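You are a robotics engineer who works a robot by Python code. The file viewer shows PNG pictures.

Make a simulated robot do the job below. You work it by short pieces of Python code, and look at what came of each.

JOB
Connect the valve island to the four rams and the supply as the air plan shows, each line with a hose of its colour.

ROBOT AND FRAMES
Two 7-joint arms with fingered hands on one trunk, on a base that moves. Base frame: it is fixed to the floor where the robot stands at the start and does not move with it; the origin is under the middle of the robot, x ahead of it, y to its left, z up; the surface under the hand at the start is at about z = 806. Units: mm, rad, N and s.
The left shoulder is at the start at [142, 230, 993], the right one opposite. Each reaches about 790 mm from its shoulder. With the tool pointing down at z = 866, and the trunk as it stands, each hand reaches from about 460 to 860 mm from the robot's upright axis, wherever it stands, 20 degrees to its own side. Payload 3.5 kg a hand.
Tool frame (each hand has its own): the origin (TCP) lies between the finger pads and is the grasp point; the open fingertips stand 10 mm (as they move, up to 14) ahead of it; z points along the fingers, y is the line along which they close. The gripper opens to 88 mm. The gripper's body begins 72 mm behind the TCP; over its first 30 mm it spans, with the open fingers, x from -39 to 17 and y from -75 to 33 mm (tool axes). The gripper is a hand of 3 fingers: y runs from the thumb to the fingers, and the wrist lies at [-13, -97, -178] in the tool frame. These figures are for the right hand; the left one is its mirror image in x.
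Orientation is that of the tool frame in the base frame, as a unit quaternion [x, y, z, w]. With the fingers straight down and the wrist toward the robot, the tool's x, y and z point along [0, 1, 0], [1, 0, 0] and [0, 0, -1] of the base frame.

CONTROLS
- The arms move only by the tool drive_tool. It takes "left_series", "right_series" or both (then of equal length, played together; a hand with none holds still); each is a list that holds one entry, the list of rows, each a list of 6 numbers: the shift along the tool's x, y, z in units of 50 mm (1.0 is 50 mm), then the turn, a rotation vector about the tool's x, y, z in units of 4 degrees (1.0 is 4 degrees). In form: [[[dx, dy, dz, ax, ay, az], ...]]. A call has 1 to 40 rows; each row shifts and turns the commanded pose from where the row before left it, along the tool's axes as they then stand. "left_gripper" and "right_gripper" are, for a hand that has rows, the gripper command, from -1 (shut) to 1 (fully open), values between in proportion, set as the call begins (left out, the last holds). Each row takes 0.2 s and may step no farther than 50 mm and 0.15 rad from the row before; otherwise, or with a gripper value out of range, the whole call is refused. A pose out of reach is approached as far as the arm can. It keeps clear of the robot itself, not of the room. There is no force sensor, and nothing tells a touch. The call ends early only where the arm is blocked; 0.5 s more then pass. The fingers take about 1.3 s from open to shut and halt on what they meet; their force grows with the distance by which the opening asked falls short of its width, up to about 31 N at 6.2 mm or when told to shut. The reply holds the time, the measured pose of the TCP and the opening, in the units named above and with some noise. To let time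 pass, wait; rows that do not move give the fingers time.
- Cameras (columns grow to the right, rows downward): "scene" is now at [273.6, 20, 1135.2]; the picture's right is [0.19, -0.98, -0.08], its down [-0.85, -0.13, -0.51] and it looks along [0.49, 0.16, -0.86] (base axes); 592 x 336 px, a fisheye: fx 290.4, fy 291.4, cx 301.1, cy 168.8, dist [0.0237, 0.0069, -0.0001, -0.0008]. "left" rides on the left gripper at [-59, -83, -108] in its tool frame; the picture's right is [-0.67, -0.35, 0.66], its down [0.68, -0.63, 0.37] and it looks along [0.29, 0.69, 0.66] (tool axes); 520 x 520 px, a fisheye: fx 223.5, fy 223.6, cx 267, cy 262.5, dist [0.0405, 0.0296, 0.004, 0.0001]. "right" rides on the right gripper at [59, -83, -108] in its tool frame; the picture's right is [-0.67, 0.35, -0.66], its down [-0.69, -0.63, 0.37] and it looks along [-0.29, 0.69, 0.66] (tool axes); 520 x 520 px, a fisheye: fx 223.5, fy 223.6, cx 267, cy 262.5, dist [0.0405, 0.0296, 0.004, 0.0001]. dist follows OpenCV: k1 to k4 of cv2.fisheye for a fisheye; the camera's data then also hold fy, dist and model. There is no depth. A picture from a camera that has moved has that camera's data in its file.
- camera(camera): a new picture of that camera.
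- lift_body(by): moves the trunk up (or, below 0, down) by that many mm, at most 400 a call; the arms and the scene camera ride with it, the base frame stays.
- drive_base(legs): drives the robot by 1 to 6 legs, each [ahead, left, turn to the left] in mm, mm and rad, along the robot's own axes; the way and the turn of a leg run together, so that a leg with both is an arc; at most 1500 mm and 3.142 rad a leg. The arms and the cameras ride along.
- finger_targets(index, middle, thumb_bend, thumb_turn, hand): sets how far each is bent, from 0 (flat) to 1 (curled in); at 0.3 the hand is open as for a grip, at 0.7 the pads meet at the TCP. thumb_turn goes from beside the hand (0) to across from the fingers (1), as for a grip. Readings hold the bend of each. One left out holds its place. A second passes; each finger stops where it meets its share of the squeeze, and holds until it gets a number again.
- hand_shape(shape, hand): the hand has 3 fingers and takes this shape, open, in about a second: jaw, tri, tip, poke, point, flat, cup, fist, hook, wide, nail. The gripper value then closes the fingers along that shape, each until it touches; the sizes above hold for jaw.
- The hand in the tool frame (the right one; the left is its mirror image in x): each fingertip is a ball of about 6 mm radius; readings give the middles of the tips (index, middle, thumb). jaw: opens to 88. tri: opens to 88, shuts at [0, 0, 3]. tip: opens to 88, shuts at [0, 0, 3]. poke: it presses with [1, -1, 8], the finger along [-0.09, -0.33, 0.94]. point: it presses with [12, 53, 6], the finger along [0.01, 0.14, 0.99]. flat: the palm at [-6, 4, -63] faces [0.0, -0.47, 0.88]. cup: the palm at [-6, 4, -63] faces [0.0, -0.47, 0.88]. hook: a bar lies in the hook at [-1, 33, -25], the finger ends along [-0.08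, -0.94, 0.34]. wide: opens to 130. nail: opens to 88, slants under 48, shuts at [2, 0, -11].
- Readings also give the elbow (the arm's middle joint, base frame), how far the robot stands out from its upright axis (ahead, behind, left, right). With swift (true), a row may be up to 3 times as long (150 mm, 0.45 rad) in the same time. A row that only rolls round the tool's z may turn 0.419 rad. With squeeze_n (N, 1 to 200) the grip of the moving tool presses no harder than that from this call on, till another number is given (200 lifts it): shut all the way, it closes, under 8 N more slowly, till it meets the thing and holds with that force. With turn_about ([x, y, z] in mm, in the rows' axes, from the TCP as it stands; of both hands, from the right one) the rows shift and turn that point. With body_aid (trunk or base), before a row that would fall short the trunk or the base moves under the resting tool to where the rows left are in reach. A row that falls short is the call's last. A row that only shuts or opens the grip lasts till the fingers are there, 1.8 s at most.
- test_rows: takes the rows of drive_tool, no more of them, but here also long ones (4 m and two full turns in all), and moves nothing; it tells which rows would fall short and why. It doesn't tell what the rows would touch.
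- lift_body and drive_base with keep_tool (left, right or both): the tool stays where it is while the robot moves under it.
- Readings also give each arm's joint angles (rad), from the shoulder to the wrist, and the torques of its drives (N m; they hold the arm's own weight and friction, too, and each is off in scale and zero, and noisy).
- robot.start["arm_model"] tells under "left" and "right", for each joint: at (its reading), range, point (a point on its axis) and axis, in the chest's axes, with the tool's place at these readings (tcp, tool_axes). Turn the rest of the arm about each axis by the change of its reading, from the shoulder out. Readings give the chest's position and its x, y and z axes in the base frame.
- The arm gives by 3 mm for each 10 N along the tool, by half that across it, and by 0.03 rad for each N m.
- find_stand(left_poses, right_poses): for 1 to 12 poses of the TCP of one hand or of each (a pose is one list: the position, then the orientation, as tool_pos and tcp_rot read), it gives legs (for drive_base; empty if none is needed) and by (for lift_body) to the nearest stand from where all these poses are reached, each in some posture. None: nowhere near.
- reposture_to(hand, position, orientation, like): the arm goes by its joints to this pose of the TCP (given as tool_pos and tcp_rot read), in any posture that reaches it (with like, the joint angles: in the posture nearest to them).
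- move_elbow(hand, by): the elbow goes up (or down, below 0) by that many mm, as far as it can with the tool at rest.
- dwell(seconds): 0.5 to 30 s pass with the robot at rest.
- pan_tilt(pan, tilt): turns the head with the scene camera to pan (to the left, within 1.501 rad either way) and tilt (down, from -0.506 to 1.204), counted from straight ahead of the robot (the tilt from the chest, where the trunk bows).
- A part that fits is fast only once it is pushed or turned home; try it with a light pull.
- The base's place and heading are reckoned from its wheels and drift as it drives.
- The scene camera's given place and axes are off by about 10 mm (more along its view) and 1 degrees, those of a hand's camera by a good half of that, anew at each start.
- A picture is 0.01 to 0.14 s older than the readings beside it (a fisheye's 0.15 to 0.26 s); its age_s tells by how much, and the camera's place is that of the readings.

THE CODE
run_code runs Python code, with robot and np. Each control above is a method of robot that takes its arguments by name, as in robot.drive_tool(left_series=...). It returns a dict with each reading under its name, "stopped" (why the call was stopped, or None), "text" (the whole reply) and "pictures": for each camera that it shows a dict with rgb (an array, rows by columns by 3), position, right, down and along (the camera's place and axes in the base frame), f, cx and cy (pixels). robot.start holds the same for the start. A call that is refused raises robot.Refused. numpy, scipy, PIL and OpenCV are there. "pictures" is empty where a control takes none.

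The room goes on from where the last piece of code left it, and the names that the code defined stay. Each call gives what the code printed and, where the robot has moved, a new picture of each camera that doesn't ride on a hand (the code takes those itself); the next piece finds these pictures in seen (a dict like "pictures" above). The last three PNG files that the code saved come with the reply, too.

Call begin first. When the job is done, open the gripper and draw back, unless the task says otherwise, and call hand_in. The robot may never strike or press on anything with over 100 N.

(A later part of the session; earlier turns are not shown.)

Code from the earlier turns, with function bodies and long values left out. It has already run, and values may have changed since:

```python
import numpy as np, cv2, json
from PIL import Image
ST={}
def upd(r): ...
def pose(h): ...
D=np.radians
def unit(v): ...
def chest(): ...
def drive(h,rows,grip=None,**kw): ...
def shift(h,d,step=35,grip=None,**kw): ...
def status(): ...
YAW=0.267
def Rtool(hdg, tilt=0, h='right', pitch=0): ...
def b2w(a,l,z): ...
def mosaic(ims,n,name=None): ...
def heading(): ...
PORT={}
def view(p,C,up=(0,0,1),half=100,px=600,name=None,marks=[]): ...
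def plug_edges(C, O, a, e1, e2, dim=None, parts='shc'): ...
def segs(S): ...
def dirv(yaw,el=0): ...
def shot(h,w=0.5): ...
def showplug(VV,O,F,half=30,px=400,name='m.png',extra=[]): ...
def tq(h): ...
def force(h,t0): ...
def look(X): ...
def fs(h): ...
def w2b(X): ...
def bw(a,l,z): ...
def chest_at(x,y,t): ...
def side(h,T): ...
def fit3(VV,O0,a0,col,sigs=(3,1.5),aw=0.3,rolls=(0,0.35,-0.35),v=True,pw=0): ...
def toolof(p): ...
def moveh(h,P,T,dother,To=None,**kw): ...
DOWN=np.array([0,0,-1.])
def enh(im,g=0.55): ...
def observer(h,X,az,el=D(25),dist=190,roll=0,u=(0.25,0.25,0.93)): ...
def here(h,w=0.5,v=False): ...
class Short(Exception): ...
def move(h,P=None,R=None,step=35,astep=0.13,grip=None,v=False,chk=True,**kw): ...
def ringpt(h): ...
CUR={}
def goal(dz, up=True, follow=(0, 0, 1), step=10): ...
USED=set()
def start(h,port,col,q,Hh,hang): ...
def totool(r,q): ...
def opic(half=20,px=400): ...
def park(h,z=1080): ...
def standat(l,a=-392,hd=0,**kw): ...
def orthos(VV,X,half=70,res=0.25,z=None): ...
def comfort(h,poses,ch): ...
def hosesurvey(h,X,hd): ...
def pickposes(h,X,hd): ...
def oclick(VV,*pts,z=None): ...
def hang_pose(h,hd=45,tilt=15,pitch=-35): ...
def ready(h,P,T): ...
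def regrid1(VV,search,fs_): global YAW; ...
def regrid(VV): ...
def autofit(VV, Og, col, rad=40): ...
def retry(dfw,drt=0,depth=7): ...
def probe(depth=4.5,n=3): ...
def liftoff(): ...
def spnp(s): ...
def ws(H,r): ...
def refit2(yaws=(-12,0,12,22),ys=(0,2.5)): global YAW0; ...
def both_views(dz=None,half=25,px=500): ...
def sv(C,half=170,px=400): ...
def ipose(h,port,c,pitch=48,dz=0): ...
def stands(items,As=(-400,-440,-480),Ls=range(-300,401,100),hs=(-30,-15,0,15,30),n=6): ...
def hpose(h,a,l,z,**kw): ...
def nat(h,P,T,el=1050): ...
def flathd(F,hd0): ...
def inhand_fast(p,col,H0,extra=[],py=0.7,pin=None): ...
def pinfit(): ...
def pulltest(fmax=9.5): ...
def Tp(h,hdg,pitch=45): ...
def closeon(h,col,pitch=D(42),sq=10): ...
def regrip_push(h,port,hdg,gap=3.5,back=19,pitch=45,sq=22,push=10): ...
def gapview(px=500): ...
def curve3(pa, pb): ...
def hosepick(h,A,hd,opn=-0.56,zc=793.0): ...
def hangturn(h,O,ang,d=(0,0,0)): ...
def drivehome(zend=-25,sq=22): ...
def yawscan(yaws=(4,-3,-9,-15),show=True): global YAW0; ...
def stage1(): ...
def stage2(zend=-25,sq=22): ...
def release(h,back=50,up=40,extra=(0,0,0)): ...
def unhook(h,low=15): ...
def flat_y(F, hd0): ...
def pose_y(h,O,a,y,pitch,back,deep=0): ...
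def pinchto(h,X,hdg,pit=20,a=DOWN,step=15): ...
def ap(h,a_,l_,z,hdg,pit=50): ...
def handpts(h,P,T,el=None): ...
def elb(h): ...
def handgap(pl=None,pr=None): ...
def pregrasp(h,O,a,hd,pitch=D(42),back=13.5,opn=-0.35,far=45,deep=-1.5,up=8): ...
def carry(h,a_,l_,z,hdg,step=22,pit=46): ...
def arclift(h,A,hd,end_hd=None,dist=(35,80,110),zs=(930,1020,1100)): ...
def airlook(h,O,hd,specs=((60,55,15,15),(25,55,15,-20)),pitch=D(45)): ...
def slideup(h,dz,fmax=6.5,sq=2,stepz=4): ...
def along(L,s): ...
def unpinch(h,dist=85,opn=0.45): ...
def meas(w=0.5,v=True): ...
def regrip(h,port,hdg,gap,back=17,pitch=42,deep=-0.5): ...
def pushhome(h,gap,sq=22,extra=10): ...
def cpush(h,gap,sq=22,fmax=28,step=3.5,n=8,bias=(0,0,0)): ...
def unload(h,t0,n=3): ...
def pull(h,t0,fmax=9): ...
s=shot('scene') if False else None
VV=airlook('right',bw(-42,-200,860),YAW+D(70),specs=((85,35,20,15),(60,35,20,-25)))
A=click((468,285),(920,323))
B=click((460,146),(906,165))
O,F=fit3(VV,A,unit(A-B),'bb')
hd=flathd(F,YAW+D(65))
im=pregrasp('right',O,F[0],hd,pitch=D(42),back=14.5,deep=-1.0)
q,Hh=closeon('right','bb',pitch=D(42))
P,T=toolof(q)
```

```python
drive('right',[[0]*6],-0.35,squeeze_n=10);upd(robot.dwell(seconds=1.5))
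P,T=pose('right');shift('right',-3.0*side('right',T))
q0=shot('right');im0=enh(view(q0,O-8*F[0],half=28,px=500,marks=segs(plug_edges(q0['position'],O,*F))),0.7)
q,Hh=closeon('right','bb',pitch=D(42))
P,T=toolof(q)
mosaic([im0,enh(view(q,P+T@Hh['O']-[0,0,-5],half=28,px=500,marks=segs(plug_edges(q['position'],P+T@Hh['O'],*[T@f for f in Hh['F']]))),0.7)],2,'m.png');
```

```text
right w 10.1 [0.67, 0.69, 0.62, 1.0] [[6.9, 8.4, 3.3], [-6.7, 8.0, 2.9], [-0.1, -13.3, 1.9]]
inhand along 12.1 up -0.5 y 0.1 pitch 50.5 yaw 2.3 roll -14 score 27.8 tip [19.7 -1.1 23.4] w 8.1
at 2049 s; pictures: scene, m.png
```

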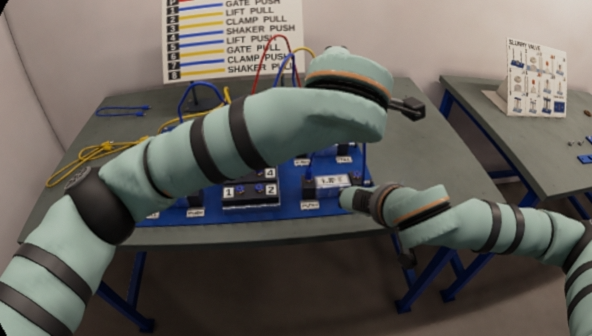

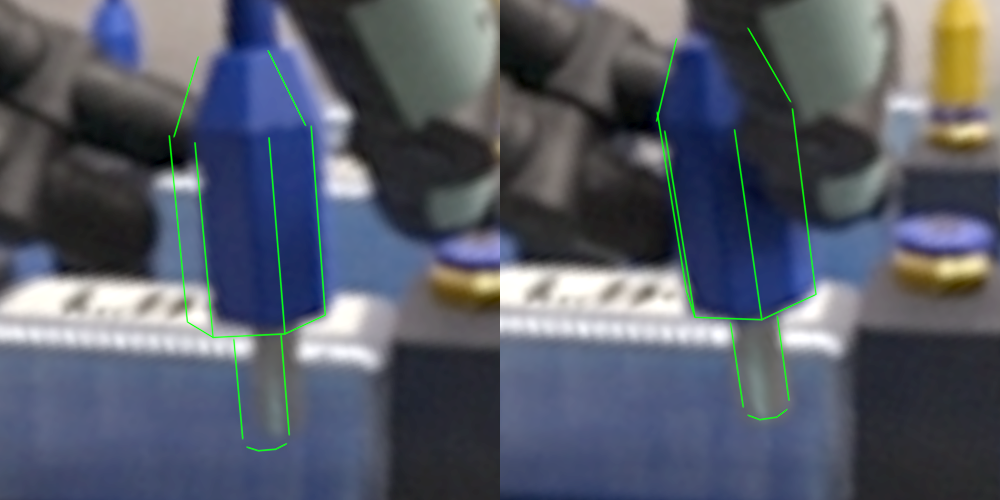

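```python
start('right','5','bb',q,Hh,'left')
P,T=pose('right');print(w2b(P),P[2]);Pl,Tl=pose('left');print(np.round(Tl,2),w2b(Pl+Tl@[13,-97,-178]),(Pl+Tl@[13,-97,-178])[2])
for wp,rg in [((-65,-150,905,58),(-25,-150,1103)),((-50,-60,915,50),(-20,-105,1100))]:
    Pn,Tn=ap('right',*wp,48);d=bw(*rg)-ringpt('left');print(handgap(pl=(Pl+d,Tl),pr=(Pn,Tn)))
    moveh('right',Pn,Tn,d,step=15,astep=0.1);Pl,Tl=pose('left')
fs('right');print(w2b(ringpt('left')),ringpt('left')[2])
```

```text
[ -78.8 -231.3    0. ] 890.2
[[-0.2  0.8  0.6]
 [ 1.   0.3 -0.1]
 [-0.2  0.6 -0.8]] [-202.3 -136.5    0. ] 1170.7335797841092
(39, np.int64(2), np.int64(8))
(3, np.int64(8), np.int64(8))
right w 7.3 [0.67, 0.7, 0.64, 1.0] [[7.4, 8.8, 3.1], [-7.1, 6.3, 3.2], [-0.6, -11.8, 1.7]]
[ -19.2 -104.6    0. ] 1100.43576204584
at 2056 s; pictures: scene
```

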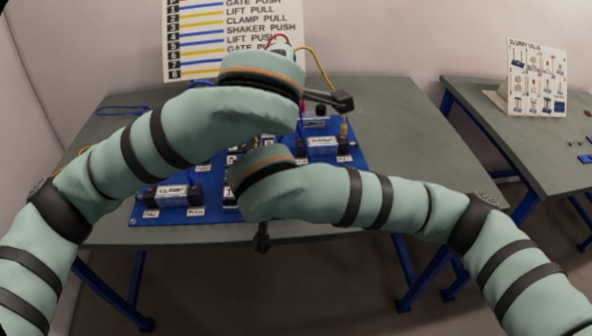

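```python
ql=shot('left');qr=shot('right')
a=enh(view(ql,ringpt('left'),half=110,px=600),0.7);b=enh(view(qr,bw(0,-70,950),half=220,px=600),0.7)
mosaic([a,b],2,'m.png');print(handgap())
```

```text
(4, np.int64(8), np.int64(8))
at 2061 s; pictures: scene, m.png
```

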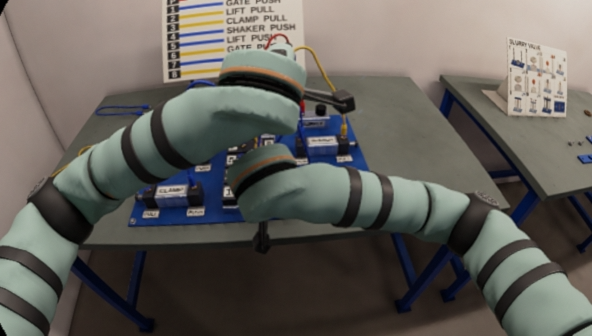

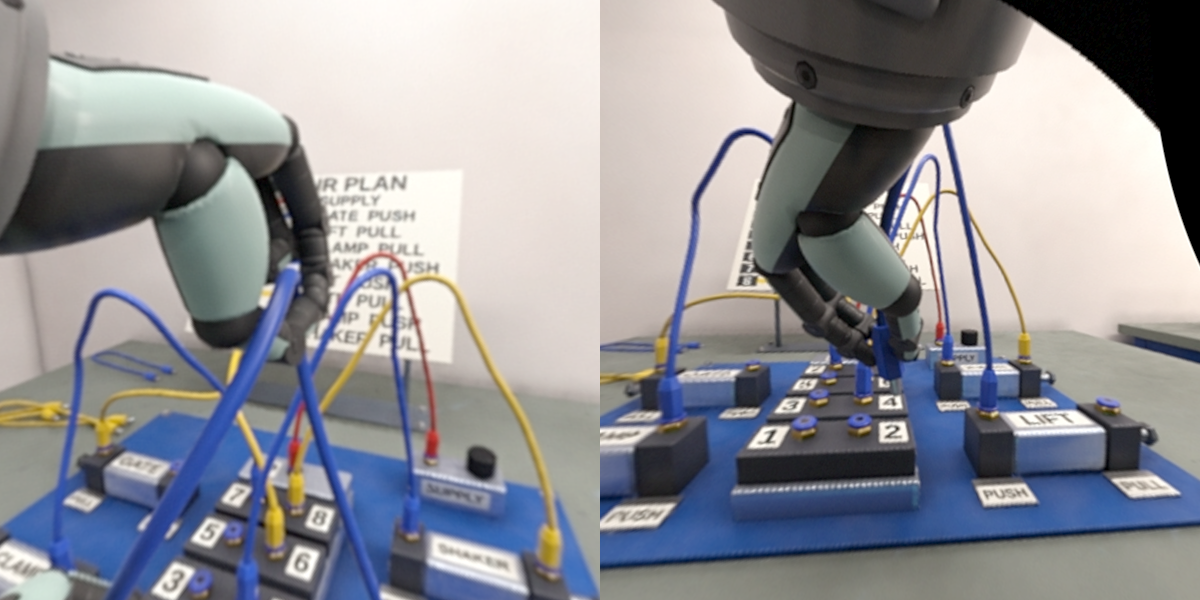

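```python
drive('left',[[0]*6],0.8);upd(robot.dwell(seconds=0.5))
ql0=shot('left')
P,T=pose('left');move('left',P-30*T[:,2],T,step=8);move('left',P-70*T[:,2]+[0,0,10],T,step=14)
ql=shot('left');qr=shot('right');CUR['hang']=None
a=enh(view(ql0,bw(-20,-105,1080),half=130,px=500),0.7);b=enh(view(ql,bw(-20,-105,1080),half=160,px=500),0.7);c=enh(view(qr,bw(0,-70,950),half=220,px=500),0.7)
mosaic([a,b,c],3,'m.png');print(handgap());fs('right')
```

```text
(61, np.int64(8), np.int64(8))
right w 7.4 [0.68, 0.7, 0.64, 1.0] [[7.0, 7.7, 2.6], [-7.6, 4.9, 3.0], [-0.1, -12.0, 1.4]]
at 2070 s; pictures: scene, m.png
```

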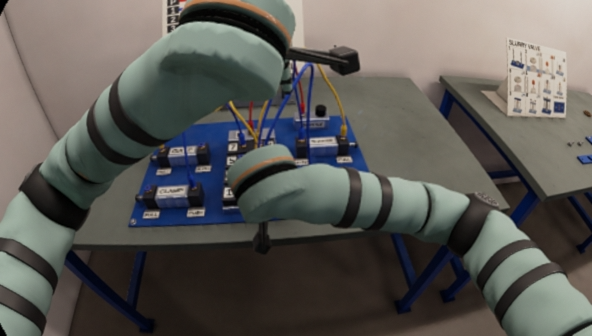

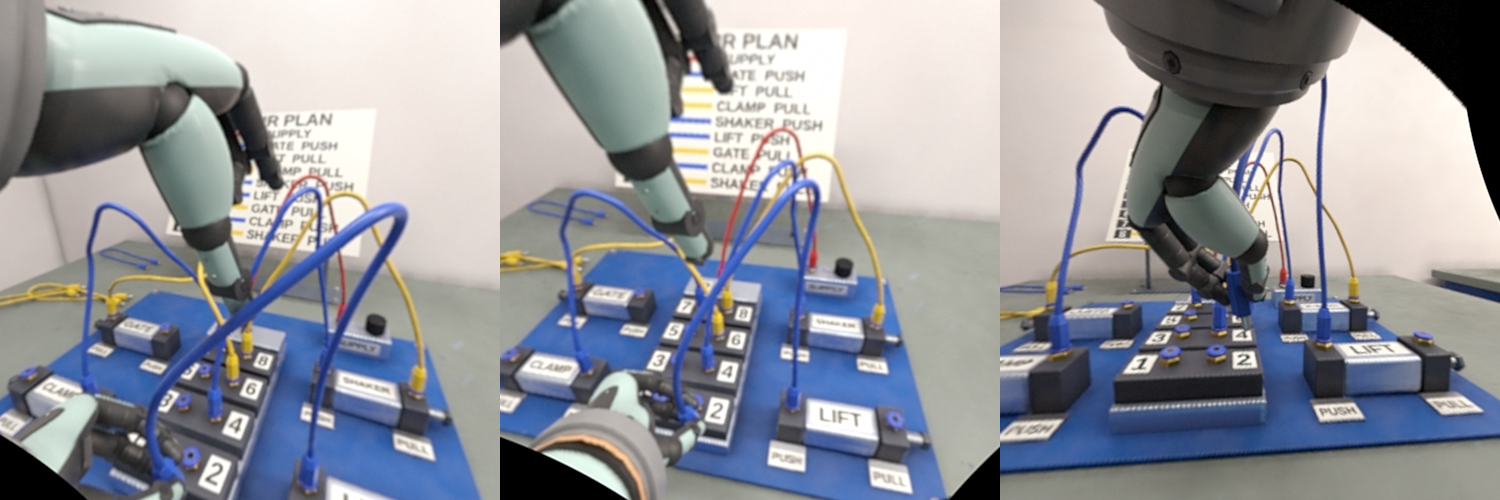

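```python
meas()
Po,To=observer('left',PORT['5']+[0,0,8],YAW+D(-42),D(28),280)
print(w2b(Po),Po[2])
ch=chest()
print(comfort('right',[ipose('right','5',167),ipose('right','5',167,dz=40)],ch),comfort('left',[(Po,To)],ch))
print(handgap(pl=(Po,To),pr=ipose('right','5',167)))
```

```text
t2070 n2 along 13.5 up -0.6 pitch 66 yaw 0 sc 23 | lean fw 11 rt 13 | tip fw -157.1 rt 37.4 z 38.5
[ 66.5 147.4   0. ] 1011.1349643704002
(np.float64(1.0279853322772452), [array([ 1.7,  0.1, -1.5,  0.7,  1. , -1. ,  0.6]), array([ 1.7,  0.2, -1.3,  0.8,  1. , -1.1,  0.5])]) (np.float64(0.2201252368188208), [array([ 1.2,  1.2, -1. ,  1.7,  0.1, -0.2,  1.4])])
(93, np.int64(4), np.int64(5))
at 2071 s; pictures: scene
```

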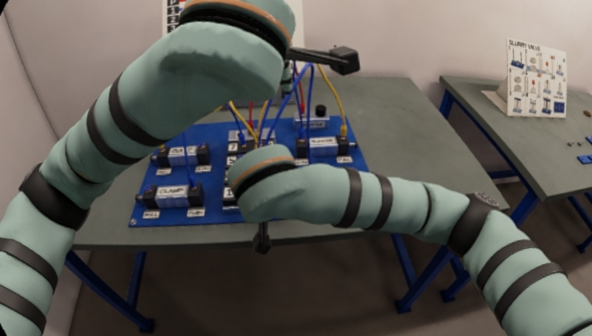

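```python
def clear(h,P,T,lines):
    A,ra=handpts(h,P,T,None);out=[]
    for L in lines:
        L=np.array([bw(*p) for p in L]);S=np.vstack([np.linspace(L[i],L[i+1],12) for i in range(len(L)-1)])
        out.append(round((np.linalg.norm(A[:,None]-S[None],axis=2)-ra[:,None]).min()))
    return out
CSarch=[(20,106,860),(20,110,1020),(35,70,1090),(100,10,1000),(150,0,860)]
for az,el,dist in[(-42,28,280),(-50,25,280),(-58,25,280),(-58,22,260),(-65,25,260)]:
    Po,To=observer('left',PORT['5']+[0,0,8],YAW+D(az),D(el),dist)
    b=bw(-570,0,0);ch=chest_at(b[0],b[1],YAW)
    print(az,el,dist,np.round(w2b(Po)[:2]),round(Po[2]),clear('left',Po,To,[CSarch]),comfort('left',[(Po,To)],ch)[0],handgap(pl=(Po,To),pr=ipose('right','5',167,pitch=60))[0])
for p in(48,60,66):print(p,comfort('right',[ipose('right','5',167,pitch=p),ipose('right','5',167,dz=40,pitch=p)],ch)[0],clear('right',*ipose('right','5',167,pitch=p,dz=15),[CSarch,[(50,-40,860),(55,-45,1000),(100,-90,1090)]]))
```

```text
-42 28 280 [ 67. 147.] 1011 [32] 0.04449986284971046 93
-50 25 280 [ 83. 156.] 1004 [47] 0.3110348007242643 94
-58 25 280 [105. 157.] 1004 [63] 1.5007389290611353 95
-58 22 260 [111. 147.] 990 [57] 1.4515307307026144 81
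-65 25 260 [131. 139.] 996 [71] 1.217216830916637 83
48 6.529162977236606e-05 [12, 7]
60 0.008876529192020937 [8, 5]
66 0.02615448317597003 [2, 5]
at 2071 s; pictures: none, as the robot has not moved
```

```python
Po,To=observer('left',PORT['5']+[0,0,8],YAW+D(-48),D(26),280)
P,T=pose('left');move('left',bw(-130,60,1190),T)
ready('left',bw(-100,200,1120),To)
standat(0,a=-570,keep_tool='right');print(ST['stopped'])
fs('right');status()
ql=shot('left');qr=shot('right');regrid([ql,qr])
Image.fromarray(enh(view(ql,bw(40,0,930),half=220,px=700),0.7)).save('m.png')
```

```text
LOW ELBOW left [-71.5, 272.4, 902.4]
base [-164.9, -121.8, 0.278] want [-163.96, -121.81, 0.28]
None
right w 8.4 [0.69, 0.7, 0.64, 1.0] [[7.0, 7.7, 2.6], [-7.6, 4.9, 3.0], [-0.1, -12.0, 1.4]]
clock 2076.8; robot x, y, heading [-164.9, -121.8, 0.278]; chest position [-135.7, -109.9, 1103.6]; trunk travel left (down, up) [-184.0, 271.0]; stands out [541.0, 259.0, 477.0, 406.0]; 
left [252.2, 268.2, 1121.1] [0.76, 0.488, 0.305, 0.303] w 79.6 q [0.651, 0.642, 0.482, 2.239, 1.639, -1.496, 0.213] el [-51.3, 340.6, 901.5]
right [349.4, -36.7, 929.2] [0.194, 0.914, -0.074, 0.349] w 8.4 q [1.201, 0.653, -0.937, 2.152, 1.042, -2.037, 0.948] el [261.5, -352.7, 994.0]
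regrid [-1.9 -0.6 -0.9] 3 res 0.50
regrid [0.1 0.8 0.3] 3 res 0.14
at 2078 s; pictures: scene, m.png
```

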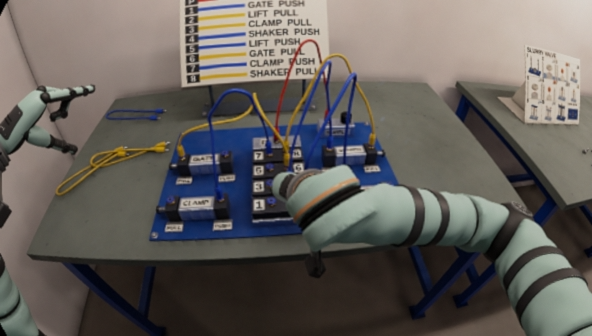

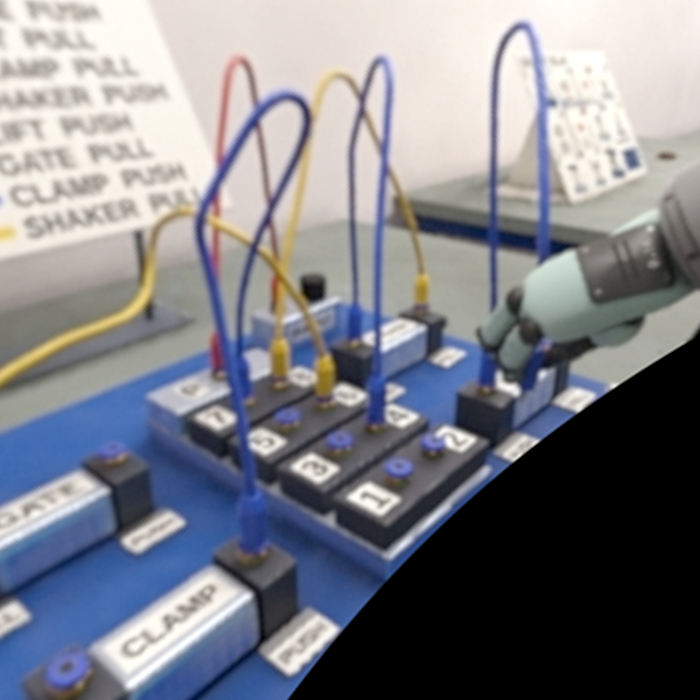

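```python
Po,To=observer('left',PORT['5']+[0,0,8],YAW+D(-48),D(26),280)
nat('left',bw(-40,260,1080),To)
move('left',bw(50,210,1030),To);move('left',Po,To,step=20)
meas()
carry('right',-30,0,912,47,pit=58,step=15)
meas()
ql=shot('left')
mosaic([enh(view(ql,bw(30,0,930),half=170,px=700),0.7),enh(view(CUR['q'],bw(30,0,900),half=130,px=700),0.7)],2,'m.png');fs('right')
```

```text
nat err 0.0009 [ 0.3  1.4  0.1  2.1  1.5 -0.3  0.1]
left like [0.35, 1.39, 0.06, 2.14, 1.46, -0.35, 0.07] got [0.321, 1.566, -0.023, 2.159, 1.192, -0.157, 0.33] [ 273.1  275.1 1079.6]
t2083 n2 along 12.5 up 0.7 pitch 67 yaw -0 sc 25 | lean fw 12 rt 15 | tip fw -156.4 rt 38.1 z 38.6
t2085 n2 along 12.4 up 1.1 pitch 66 yaw 0 sc 22 | lean fw 6 rt 5 | tip fw -132.0 rt 5.1 z 35.9
right w 7.4 [0.68, 0.7, 0.64, 1.0] [[7.0, 7.7, 2.6], [-8.4, 6.0, 2.3], [-1.0, -12.4, 1.5]]
at 2086 s; pictures: scene, m.png
```

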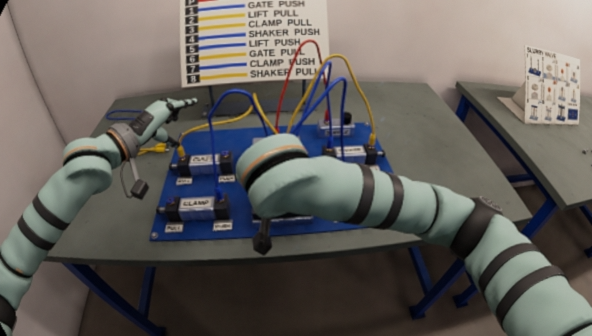

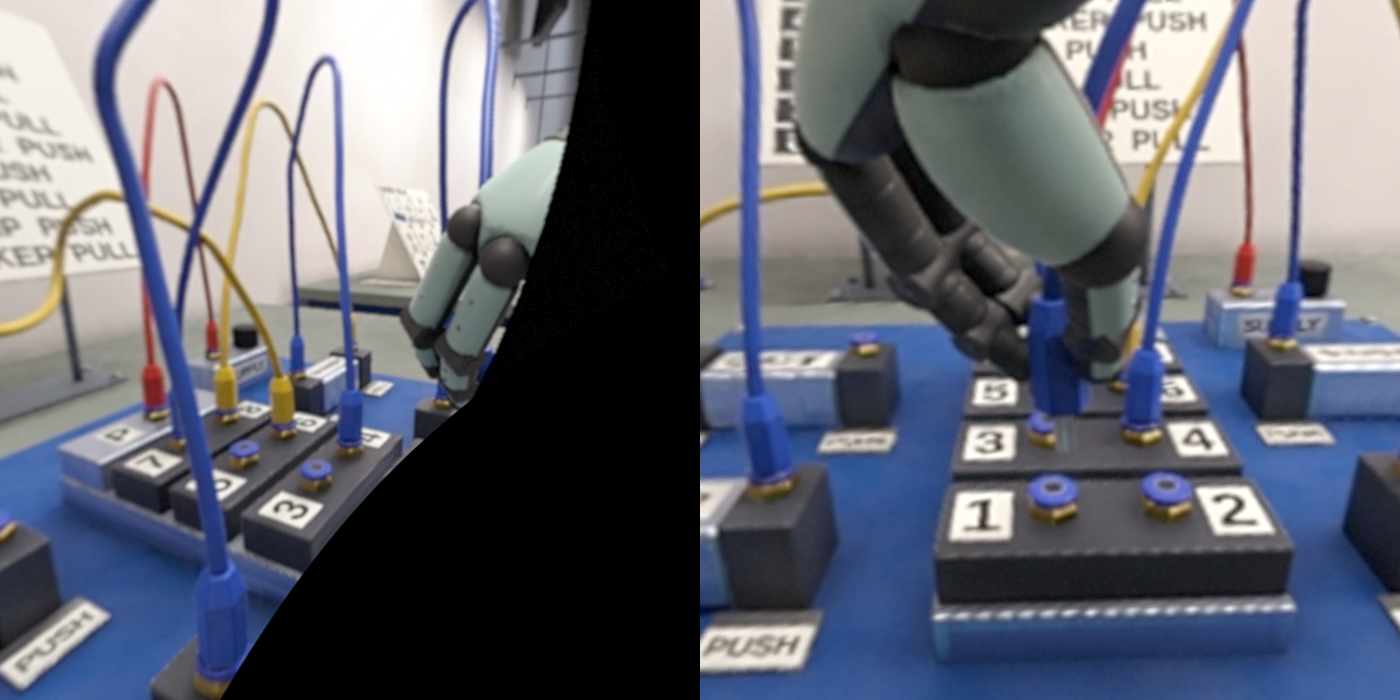

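```python
carry('right',45,10,908,47,pit=58,step=12)
meas()
carry('right',92,3,896,47,pit=58,step=10)
CUR['obs']=True;meas();fs('right')
mosaic([enh(view(CUR['r'],bw(70,0,930),half=150,px=700),0.7),enh(view(CUR['q'],bw(100,0,900),half=110,px=700),0.7)],2,'m.png')
```

```text
t2088 n5 along 13.8 up -0.2 pitch 68 yaw 0 sc 25 | lean fw 8 rt 6 | tip fw -55.2 rt -2.3 z 28.9
t2090 n6 along 13.2 up 0.4 pitch 66 yaw -2 sc 55 | lean fw 6 rt 6 | tip fw -9.9 rt -1.2 z 18.1
right w 6.7 [0.68, 0.7, 0.65, 1.0] [[7.5, 7.6, 2.4], [-6.7, 4.4, 4.0], [-0.8, -12.2, 1.8]]
at 2090 s; pictures: scene, m.png
```

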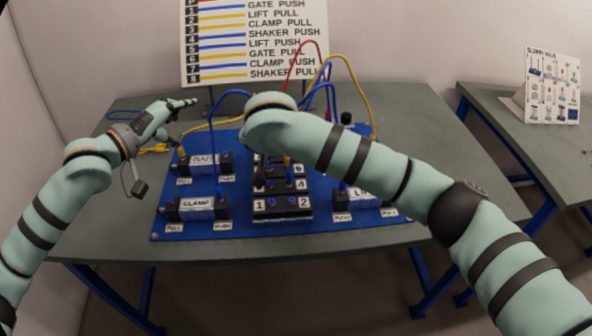

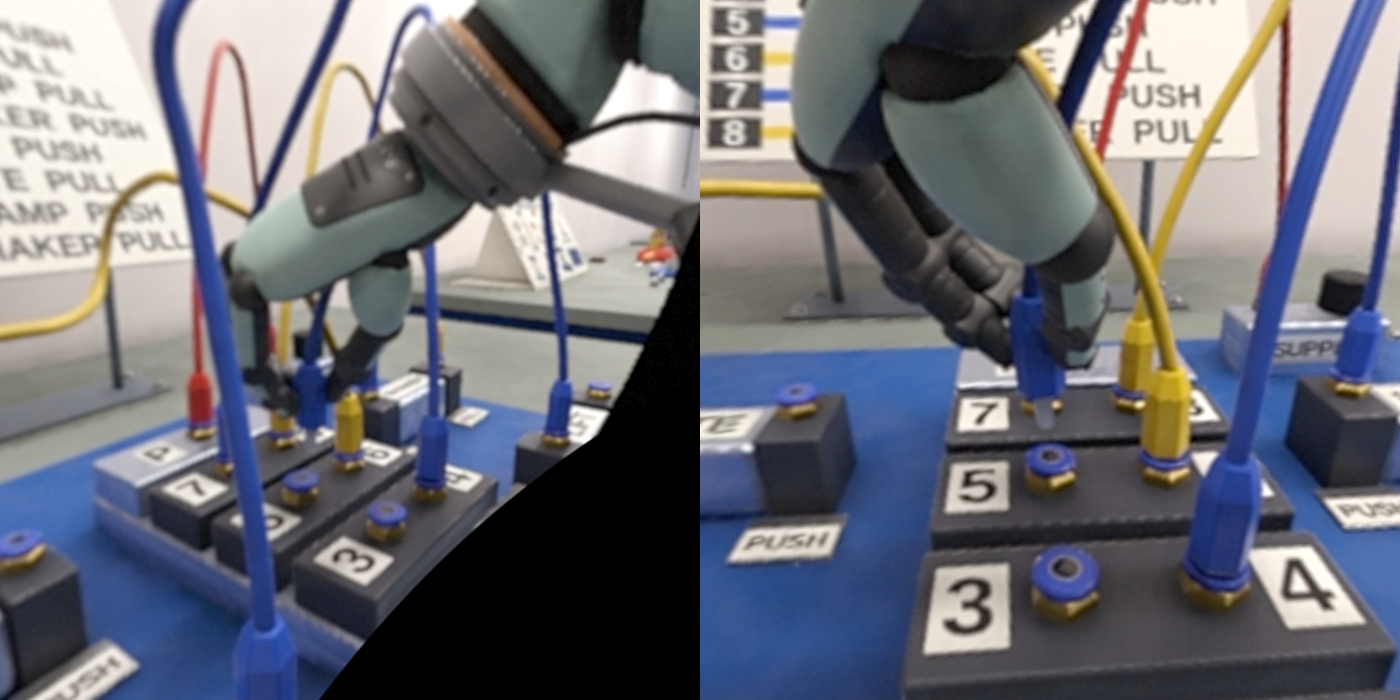

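```python
YAW0=0.
goal(8);meas();refit2(yaws=(-8,0,8));meas()
mosaic(both_views(dz=12),2,'m.png');fs('right')
```

```text
t2092 n6 along 13.4 up 0.6 pitch 69 yaw 0 sc 51 | lean fw 3 rt -0 | tip fw 1.1 rt -0.7 z 7.8
along 13.4 up 0.5 y 0.4 pitch 68 yaw 0 sc 51.0
along 13.4 up 0.5 y 0.4 pitch 69 yaw 0 sc 51.0
along 13.5 up 0.4 y 0.4 pitch 69 yaw 1 sc 50.6
along 13.4 up 0.6 y 0.4 pitch 69 yaw 0 sc 50.5
t2092 n6 along 13.3 up 0.6 pitch 69 yaw 0 sc 51 | lean fw 3 rt -0 | tip fw 1.6 rt -0.8 z 8.0
right w 6.7 [0.68, 0.7, 0.65, 1.0] [[7.5, 7.6, 2.4], [-6.7, 4.4, 4.0], [-0.8, -12.2, 1.8]]
at 2092 s; pictures: scene, m.png
```

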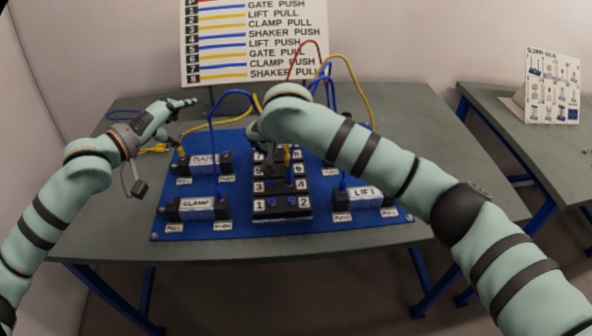

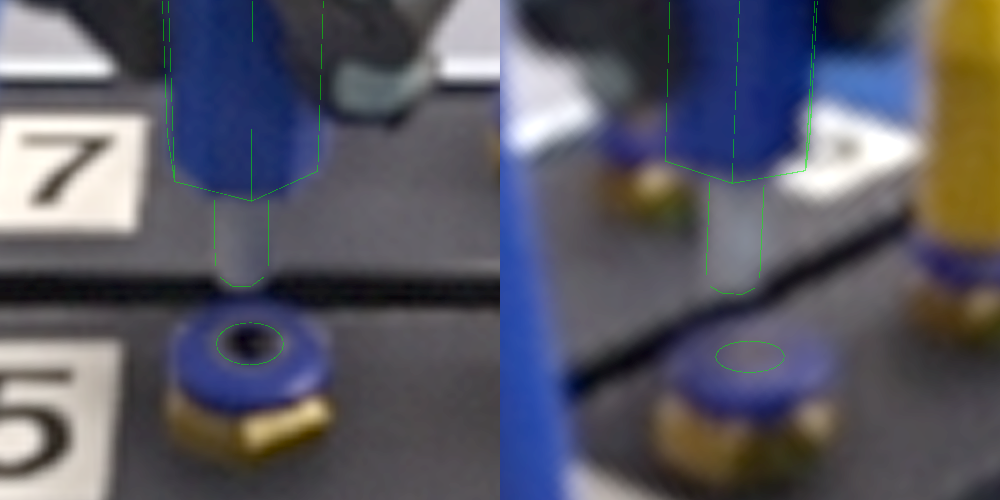

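```python
CUR['far']=False
ims=probe(depth=5,n=2);mosaic(ims,4,'m.png');
```

```text
t2093 n5 along 13.8 up 0.2 pitch 69 yaw -0 sc 54 | lean fw 0 rt 1 | tip fw 0.6 rt 0.8 z 2.5
t2095 n5 along 12.9 up 0.5 pitch 70 yaw 1 sc 47 | lean fw 2 rt 1 | tip fw 0.5 rt 0.0 z -3.5
probe: hand z -4.4 F [ 0.7  1.4 -3.4]
at 2095 s; pictures: scene, m.png
```

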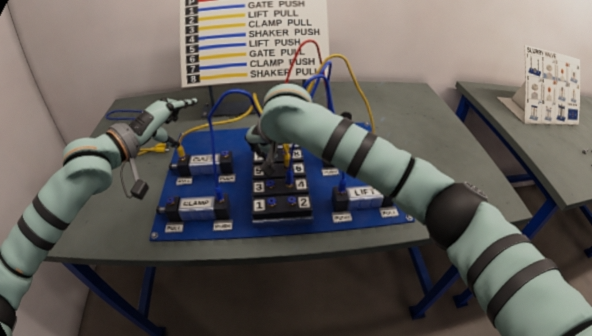

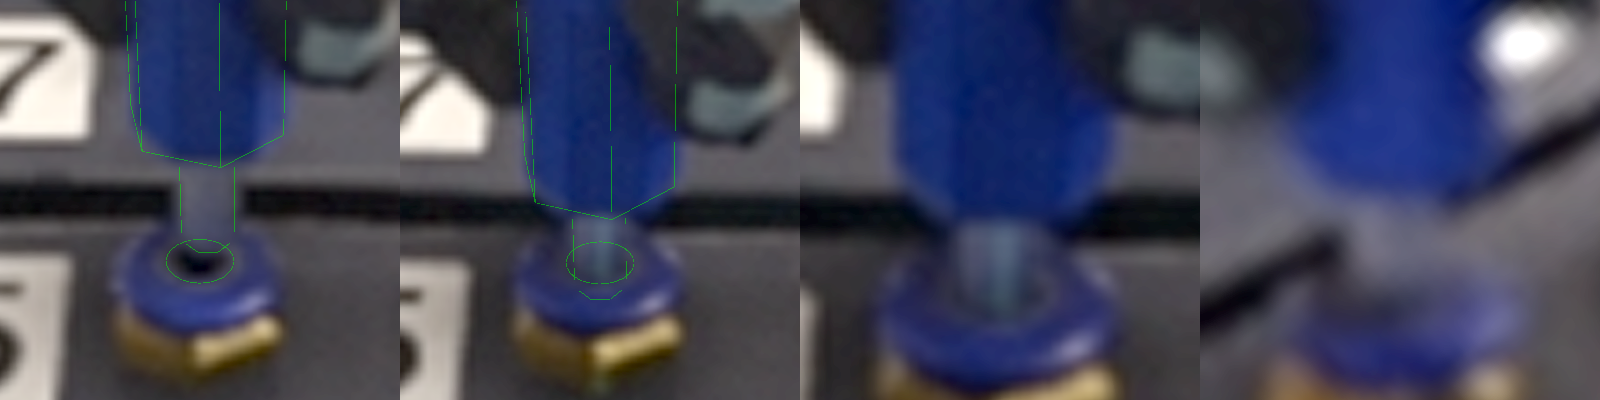

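```python
ims,lean=stage1();fs('right');mosaic(ims+[opic(20)],3,'m.png');print(lean)
```

```text
pin: along 12.7 up 0.0 y 0.3 pitch 70 yaw -1 sc 40 | lean fw -0 rt 2 | face z 6.4
hz -9.4 F [-1.  -0.5 -6.5]
right w 7.0 [0.69, 0.7, 0.65, 1.0] [[7.5, 7.6, 2.4], [-6.7, 4.4, 4.0], [-0.8, -11.6, 1.9]]
1.7408430896295362
at 2096 s; pictures: scene, m.png
```

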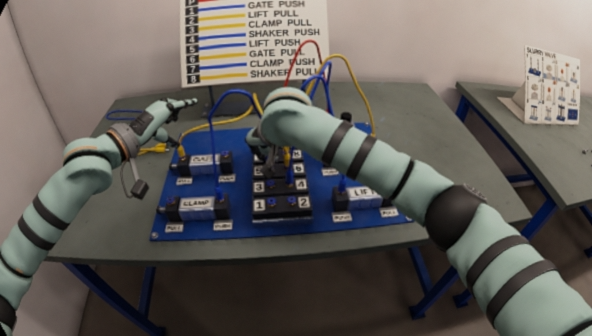

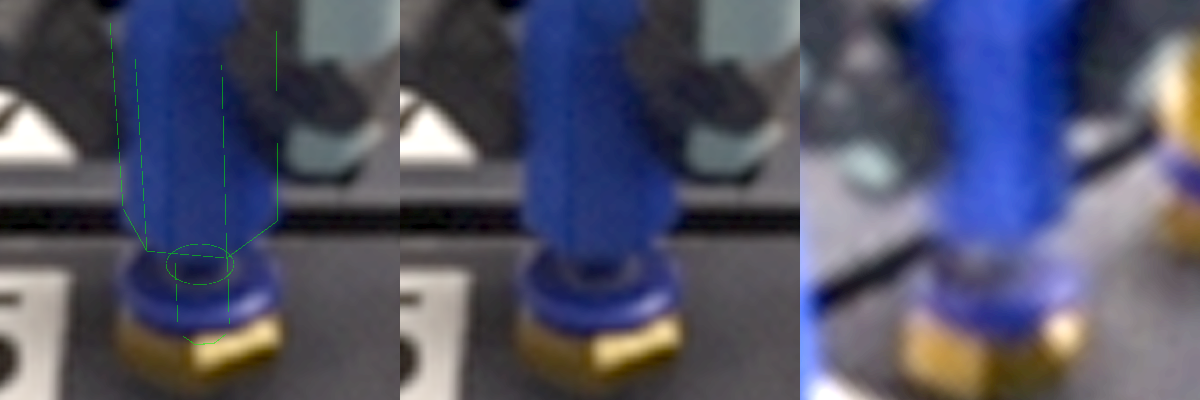

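```python
def cpush(h,gap,sq=22,fmax=23,step=3.5,n=7,bias=(0,0,0),t0=None,k=0.6):
    drive(h,[[0]*6],-1,squeeze_n=sq);t0=tq(h) if t0 is None else t0;P0,T0=pose(h);CUR['t0']=t0;P=P0
    for i in range(n):
        e=(P0+np.array(bias)-P)*[1,1,0];e=e*min(1,1.0/max(np.linalg.norm(e),1e-6));shift(h,k*e+[0,0,-step],step=6);P,T=pose(h);F_=force(h,t0)
        print('dz %.1f exy %s F %s'%(P[2]-P0[2],np.round((P-P0)[:2],1),np.round(F_,1)))
        if -F_[2]>fmax:break
    fs(h);unload(h,t0)
cpush('right',6,t0=CUR['t0'])
mosaic(gapview(),2,'m.png');
```

```text
dz -2.0 exy [-1.1 -0.4] F [-1.  -0.2 -9.5]
dz -2.4 exy [-1.5 -0.2] F [ -0.   -1.1 -13.6]
dz -8.7 exy [ 3.  -2.4] F [ -3.1   3.6 -12.2]
dz -11.8 exy [ 7.  -1.6] F [-15.   -1.5 -14.8]
dz -11.7 exy [ 5.  -1.5] F [-12.1   1.7 -18.2]
dz -12.8 exy [ 3.5 -1.7] F [-16.   -0.7 -23.1]
right w 0.4 [0.68, 0.73, 0.68, 1.0] [[7.0, 6.8, 4.6], [-7.7, -3.2, -0.1], [-1.8, -4.8, 0.7]]
unloaded [-3.7  4.4 -2. ]
at 2104 s; pictures: scene, m.png
```

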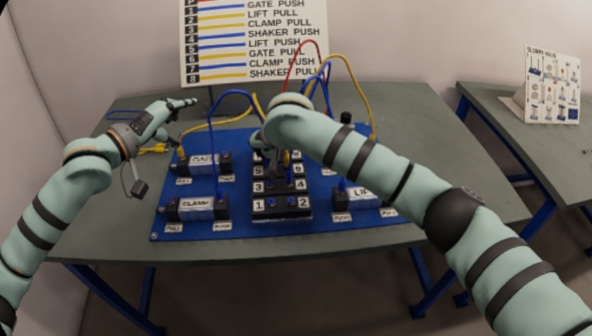

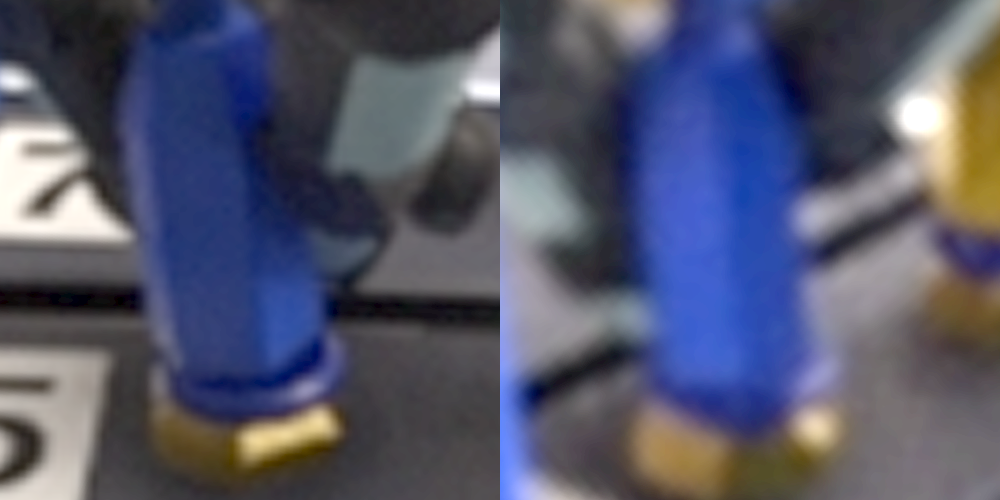

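```python
drive('right',[[0]*6],-0.5,squeeze_n=10);fs('right');shift('right',[0,0,6],step=5)
q=shot('right');r=shot('left');X=PORT['5']
mosaic([enh(view(k,X+[0,0,14],half=28,px=500),0.6) for k in(q,r)]+[enh(view(r,X+[0,0,50],half=110,px=500),0.7)],3,'m.png');
```

```text
right w 25.1 [0.6, 0.61, 0.58, 1.0] [[7.0, 17.5, 2.9], [-7.2, 17.0, 2.9], [-0.8, -19.2, 2.4]]
at 2107 s; pictures: scene, m.png
```

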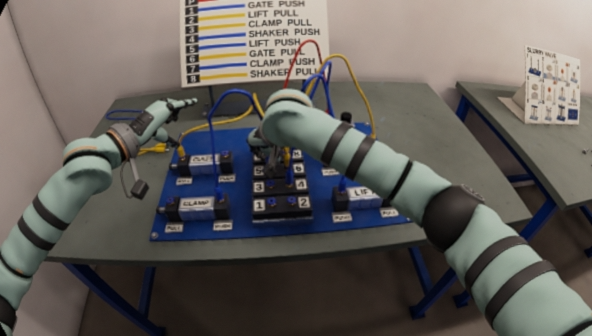

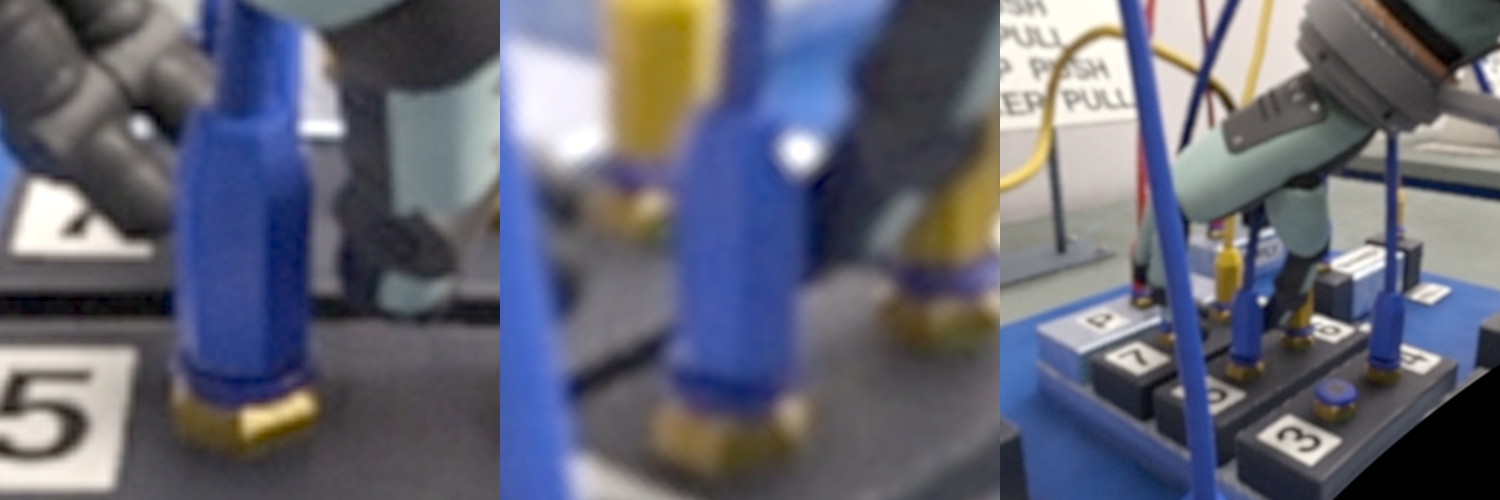

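```python
Pg,Tg=pose_y('right',PORT['5'],DOWN,dirv(YAW+D(47)),D(54),15.5,-0.5)
move('right',Pg,Tg,step=5,astep=0.06);q,P=here('right');print(Pg-P,q['npnp']);shift('right',Pg-P,step=5)
t0=tq('right');drive('right',[[0]*6],-1,squeeze_n=14);fs('right');print(force('right',t0))
q5=pull('right',t0);r=shot('left')
mosaic([enh(view(k,X+[0,0,14],half=28,px=500),0.6) for k in(q5,r)],2,'m.png');
```

```text
[0.9 0.9 0.3] 3
right w 11.3 [0.66, 0.69, 0.64, 1.0] [[6.6, 11.0, 3.0], [-6.7, 8.3, 2.9], [0.3, -10.6, 2.0]]
[-0.7 -0.1  0. ]
 pull dz 0.4 Fz 4.6; pull dz 2.1 Fz 7.5; pull dz 3.3 Fz 10.8;
at 2114 s; pictures: scene, m.png
```

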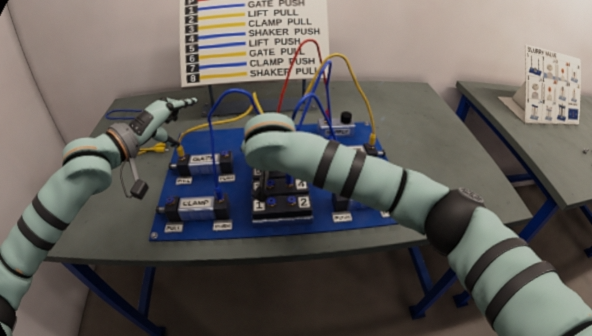

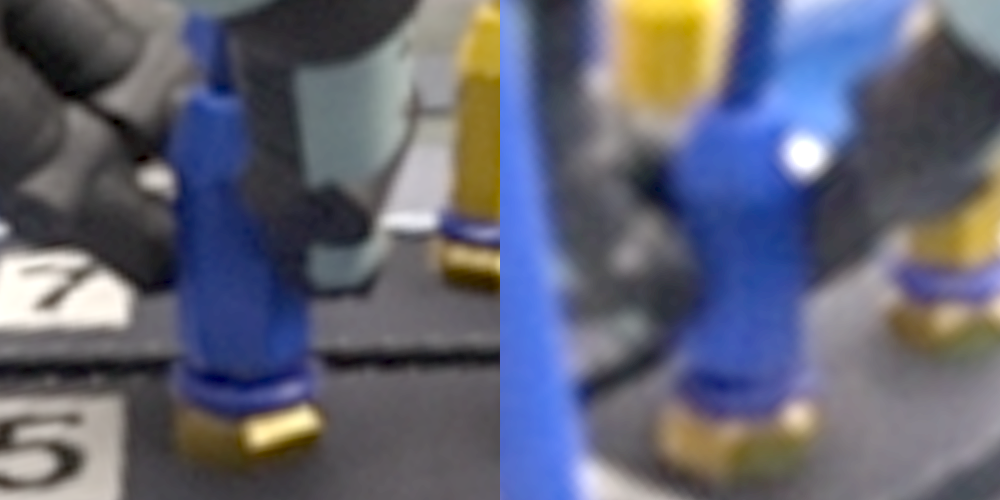

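```python
USED.add('5')
drive('right',[[0]*6],-0.35,squeeze_n=10);P,T=pose('right');sv_=side('right',T)
move('right',P+22*sv_+[0,0,6],T,step=8)
P,T=pose('right');move('right',P-60*dirv(YAW)+[0,0,20],T,step=15);move('right',P-190*dirv(YAW)+[0,0,45],T,step=25)
Pl,Tl=pose('left');move('left',bw(20,230,1050),Tl)
ql=shot('left');qr=shot('right')
mosaic([enh(view(ql,bw(70,0,950),half=220,px=800),0.7),enh(view(qr,bw(70,0,950),half=260,px=800),0.7)],2,'m.png');
```

```text
at 2122 s; pictures: scene, m.png
```

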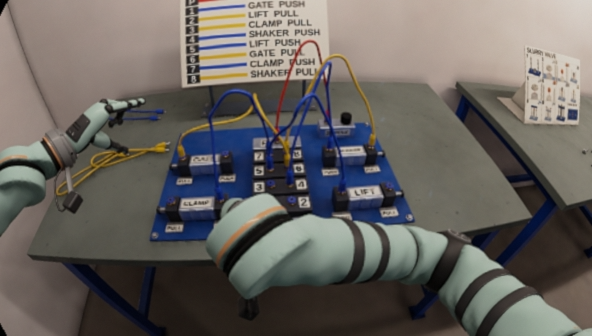

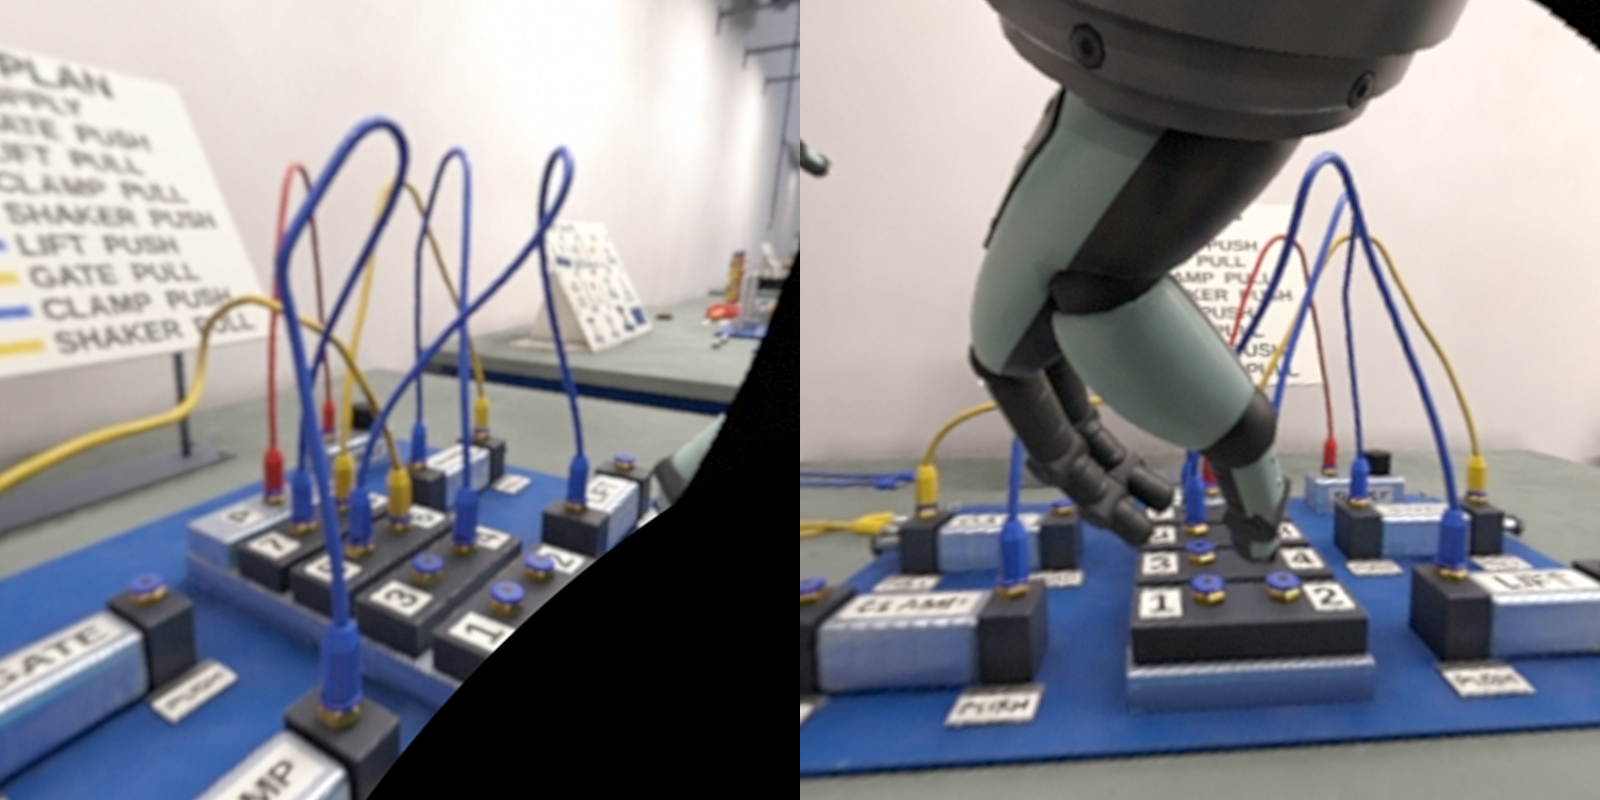

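```python
P,T=pose('right');move('right',P-40*dirv(YAW)+[0,0,60],T)
park('right')
move('left',bw(-60,300,1100),pose('left')[1])
Tl=Rtool(YAW-D(20),0,'left',D(-15));nat('left',bw(-120,260,1080),Tl)
standat(330,a=-500)
look(bw(200,480,800));s=shot('scene');status()
Image.fromarray(enh(view(s,bw(220,450,800),half=330,px=900),0.8)).save('m.png')
```

```text
Traceback (most recent call last):
  File "code317", line 2, in <module>
    park('right')
    ~~~~^^^^^^^^^
  File "code98", line 7, in park
    move(h,b2w(400,s*260,z),Rtool(heading()-s*0.5,0,h,D(-20)))
    ~~~~^^^^^^^^^^^^^^^^^^^^^^^^^^^^^^^^^^^^^^^^^^^^^^^^^^^^^^
  File "code83", line 16, in move
    if chk:check(**{h+'_series':[rows]})
           ~~~~~^^^^^^^^^^^^^^^^^^^^^^^^
  File "code83", line 8, in check
    if not m or max(m)>2.5 or max(r_)>0.03:raise Short(t.split('\n')[0][:400])
                                           ^^^^^^^^^^^^^^^^^^^^^^^^^^^^^^^^^^^
Short: right hand would fall short: row 4, 5, 6, 7, 8 (row 4: joint 4, 6 at its end (1 is at the shoulder); short by 22.0 mm and 0.052 rad; another posture of the arm reaches the last pose; with body_aid the robot looks for a place from which the rows are in reach)
at 2123 s; pictures: scene
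```

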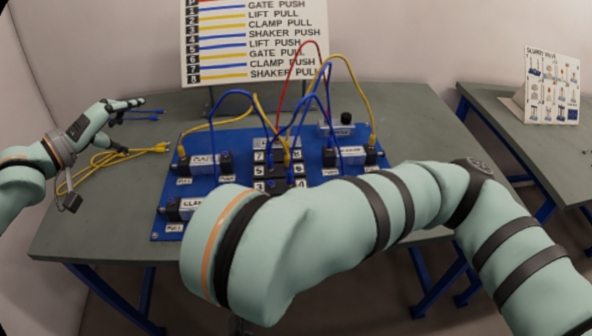

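```python
P,T=pose('right');print(w2b(P),P[2])
move('right',*ap('right',-110,-200,1000,60,55))
try:park('right')
except Short as e:
    print(e);nat('right',b2w(400,-260,1080),Rtool(heading()+0.5,0,'right',D(-20)))
move('left',bw(-60,300,1100),pose('left')[1])
Tl=Rtool(YAW-D(20),0,'left',D(-15));nat('left',bw(-120,260,1080),Tl)
status()
```

```text
[-149.1   17.6    0. ] 991.5
nat err 0.0009 [ 0.7  1.3  0.1  2.3  1.9 -1.8  1.2]
left like [0.73, 1.3, 0.14, 2.32, 1.85, -1.76, 1.17] got [0.695, 1.398, 0.145, 2.342, 1.847, -1.653, 1.148] [ 195.6  251.8 1079.5]
clock 2132.2; robot x, y, heading [-165.0, -121.9, 0.278]; chest position [-136.2, -109.6, 1103.6]; trunk travel left (down, up) [-184.0, 271.0]; stands out [499.0, 259.0, 596.0, 585.0]; 
left [195.6, 251.8, 1079.5] [0.726, 0.675, 0.09, 0.094] w 79.3 q [0.695, 1.398, 0.145, 2.342, 1.847, -1.653, 1.148] el [-127.4, 436.1, 1079.3]
right [290.8, -263.1, 1080.4] [0.379, 0.909, 0.158, 0.066] w 28.0 q [0.513, 1.133, 0.515, 2.457, 2.032, -1.857, 1.019] el [142.6, -557.5, 996.7]
at 2132 s; pictures: scene
```

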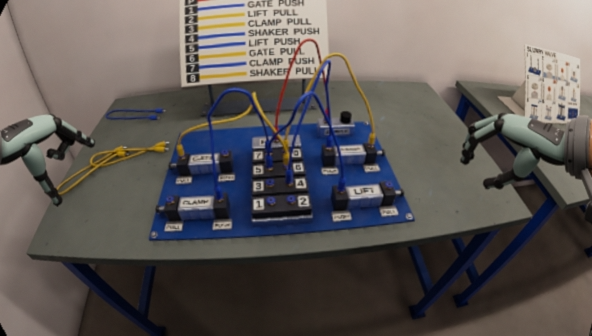

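```python
standat(330,a=-500)
look(bw(200,480,800));s=shot('scene');status()
Image.fromarray(enh(view(s,bw(220,450,800),half=330,px=900),0.8)).save('m.png')
```

```text
base [-193.5, 228.8, 0.276] want [-189.21, 215.95, 0.28]
clock 2136.7; robot x, y, heading [-193.4, 228.6, 0.276]; chest position [-161.9, 231.5, 1103.0]; trunk travel left (down, up) [-183.0, 272.0]; stands out [499.0, 255.0, 596.0, 585.0]; 
left [170.9, 591.7, 1079.3] [0.727, 0.674, 0.09, 0.094] w 79.3 q [0.693, 1.4, 0.147, 2.34, 1.847, -1.653, 1.147] el [-153.6, 776.2, 1077.4]
right [266.4, 75.7, 1080.2] [0.381, 0.908, 0.158, 0.068] w 28.0 q [0.513, 1.133, 0.515, 2.456, 2.032, -1.857, 1.019] el [116.0, -219.5, 996.2]
at 2137 s; pictures: scene, m.png
```

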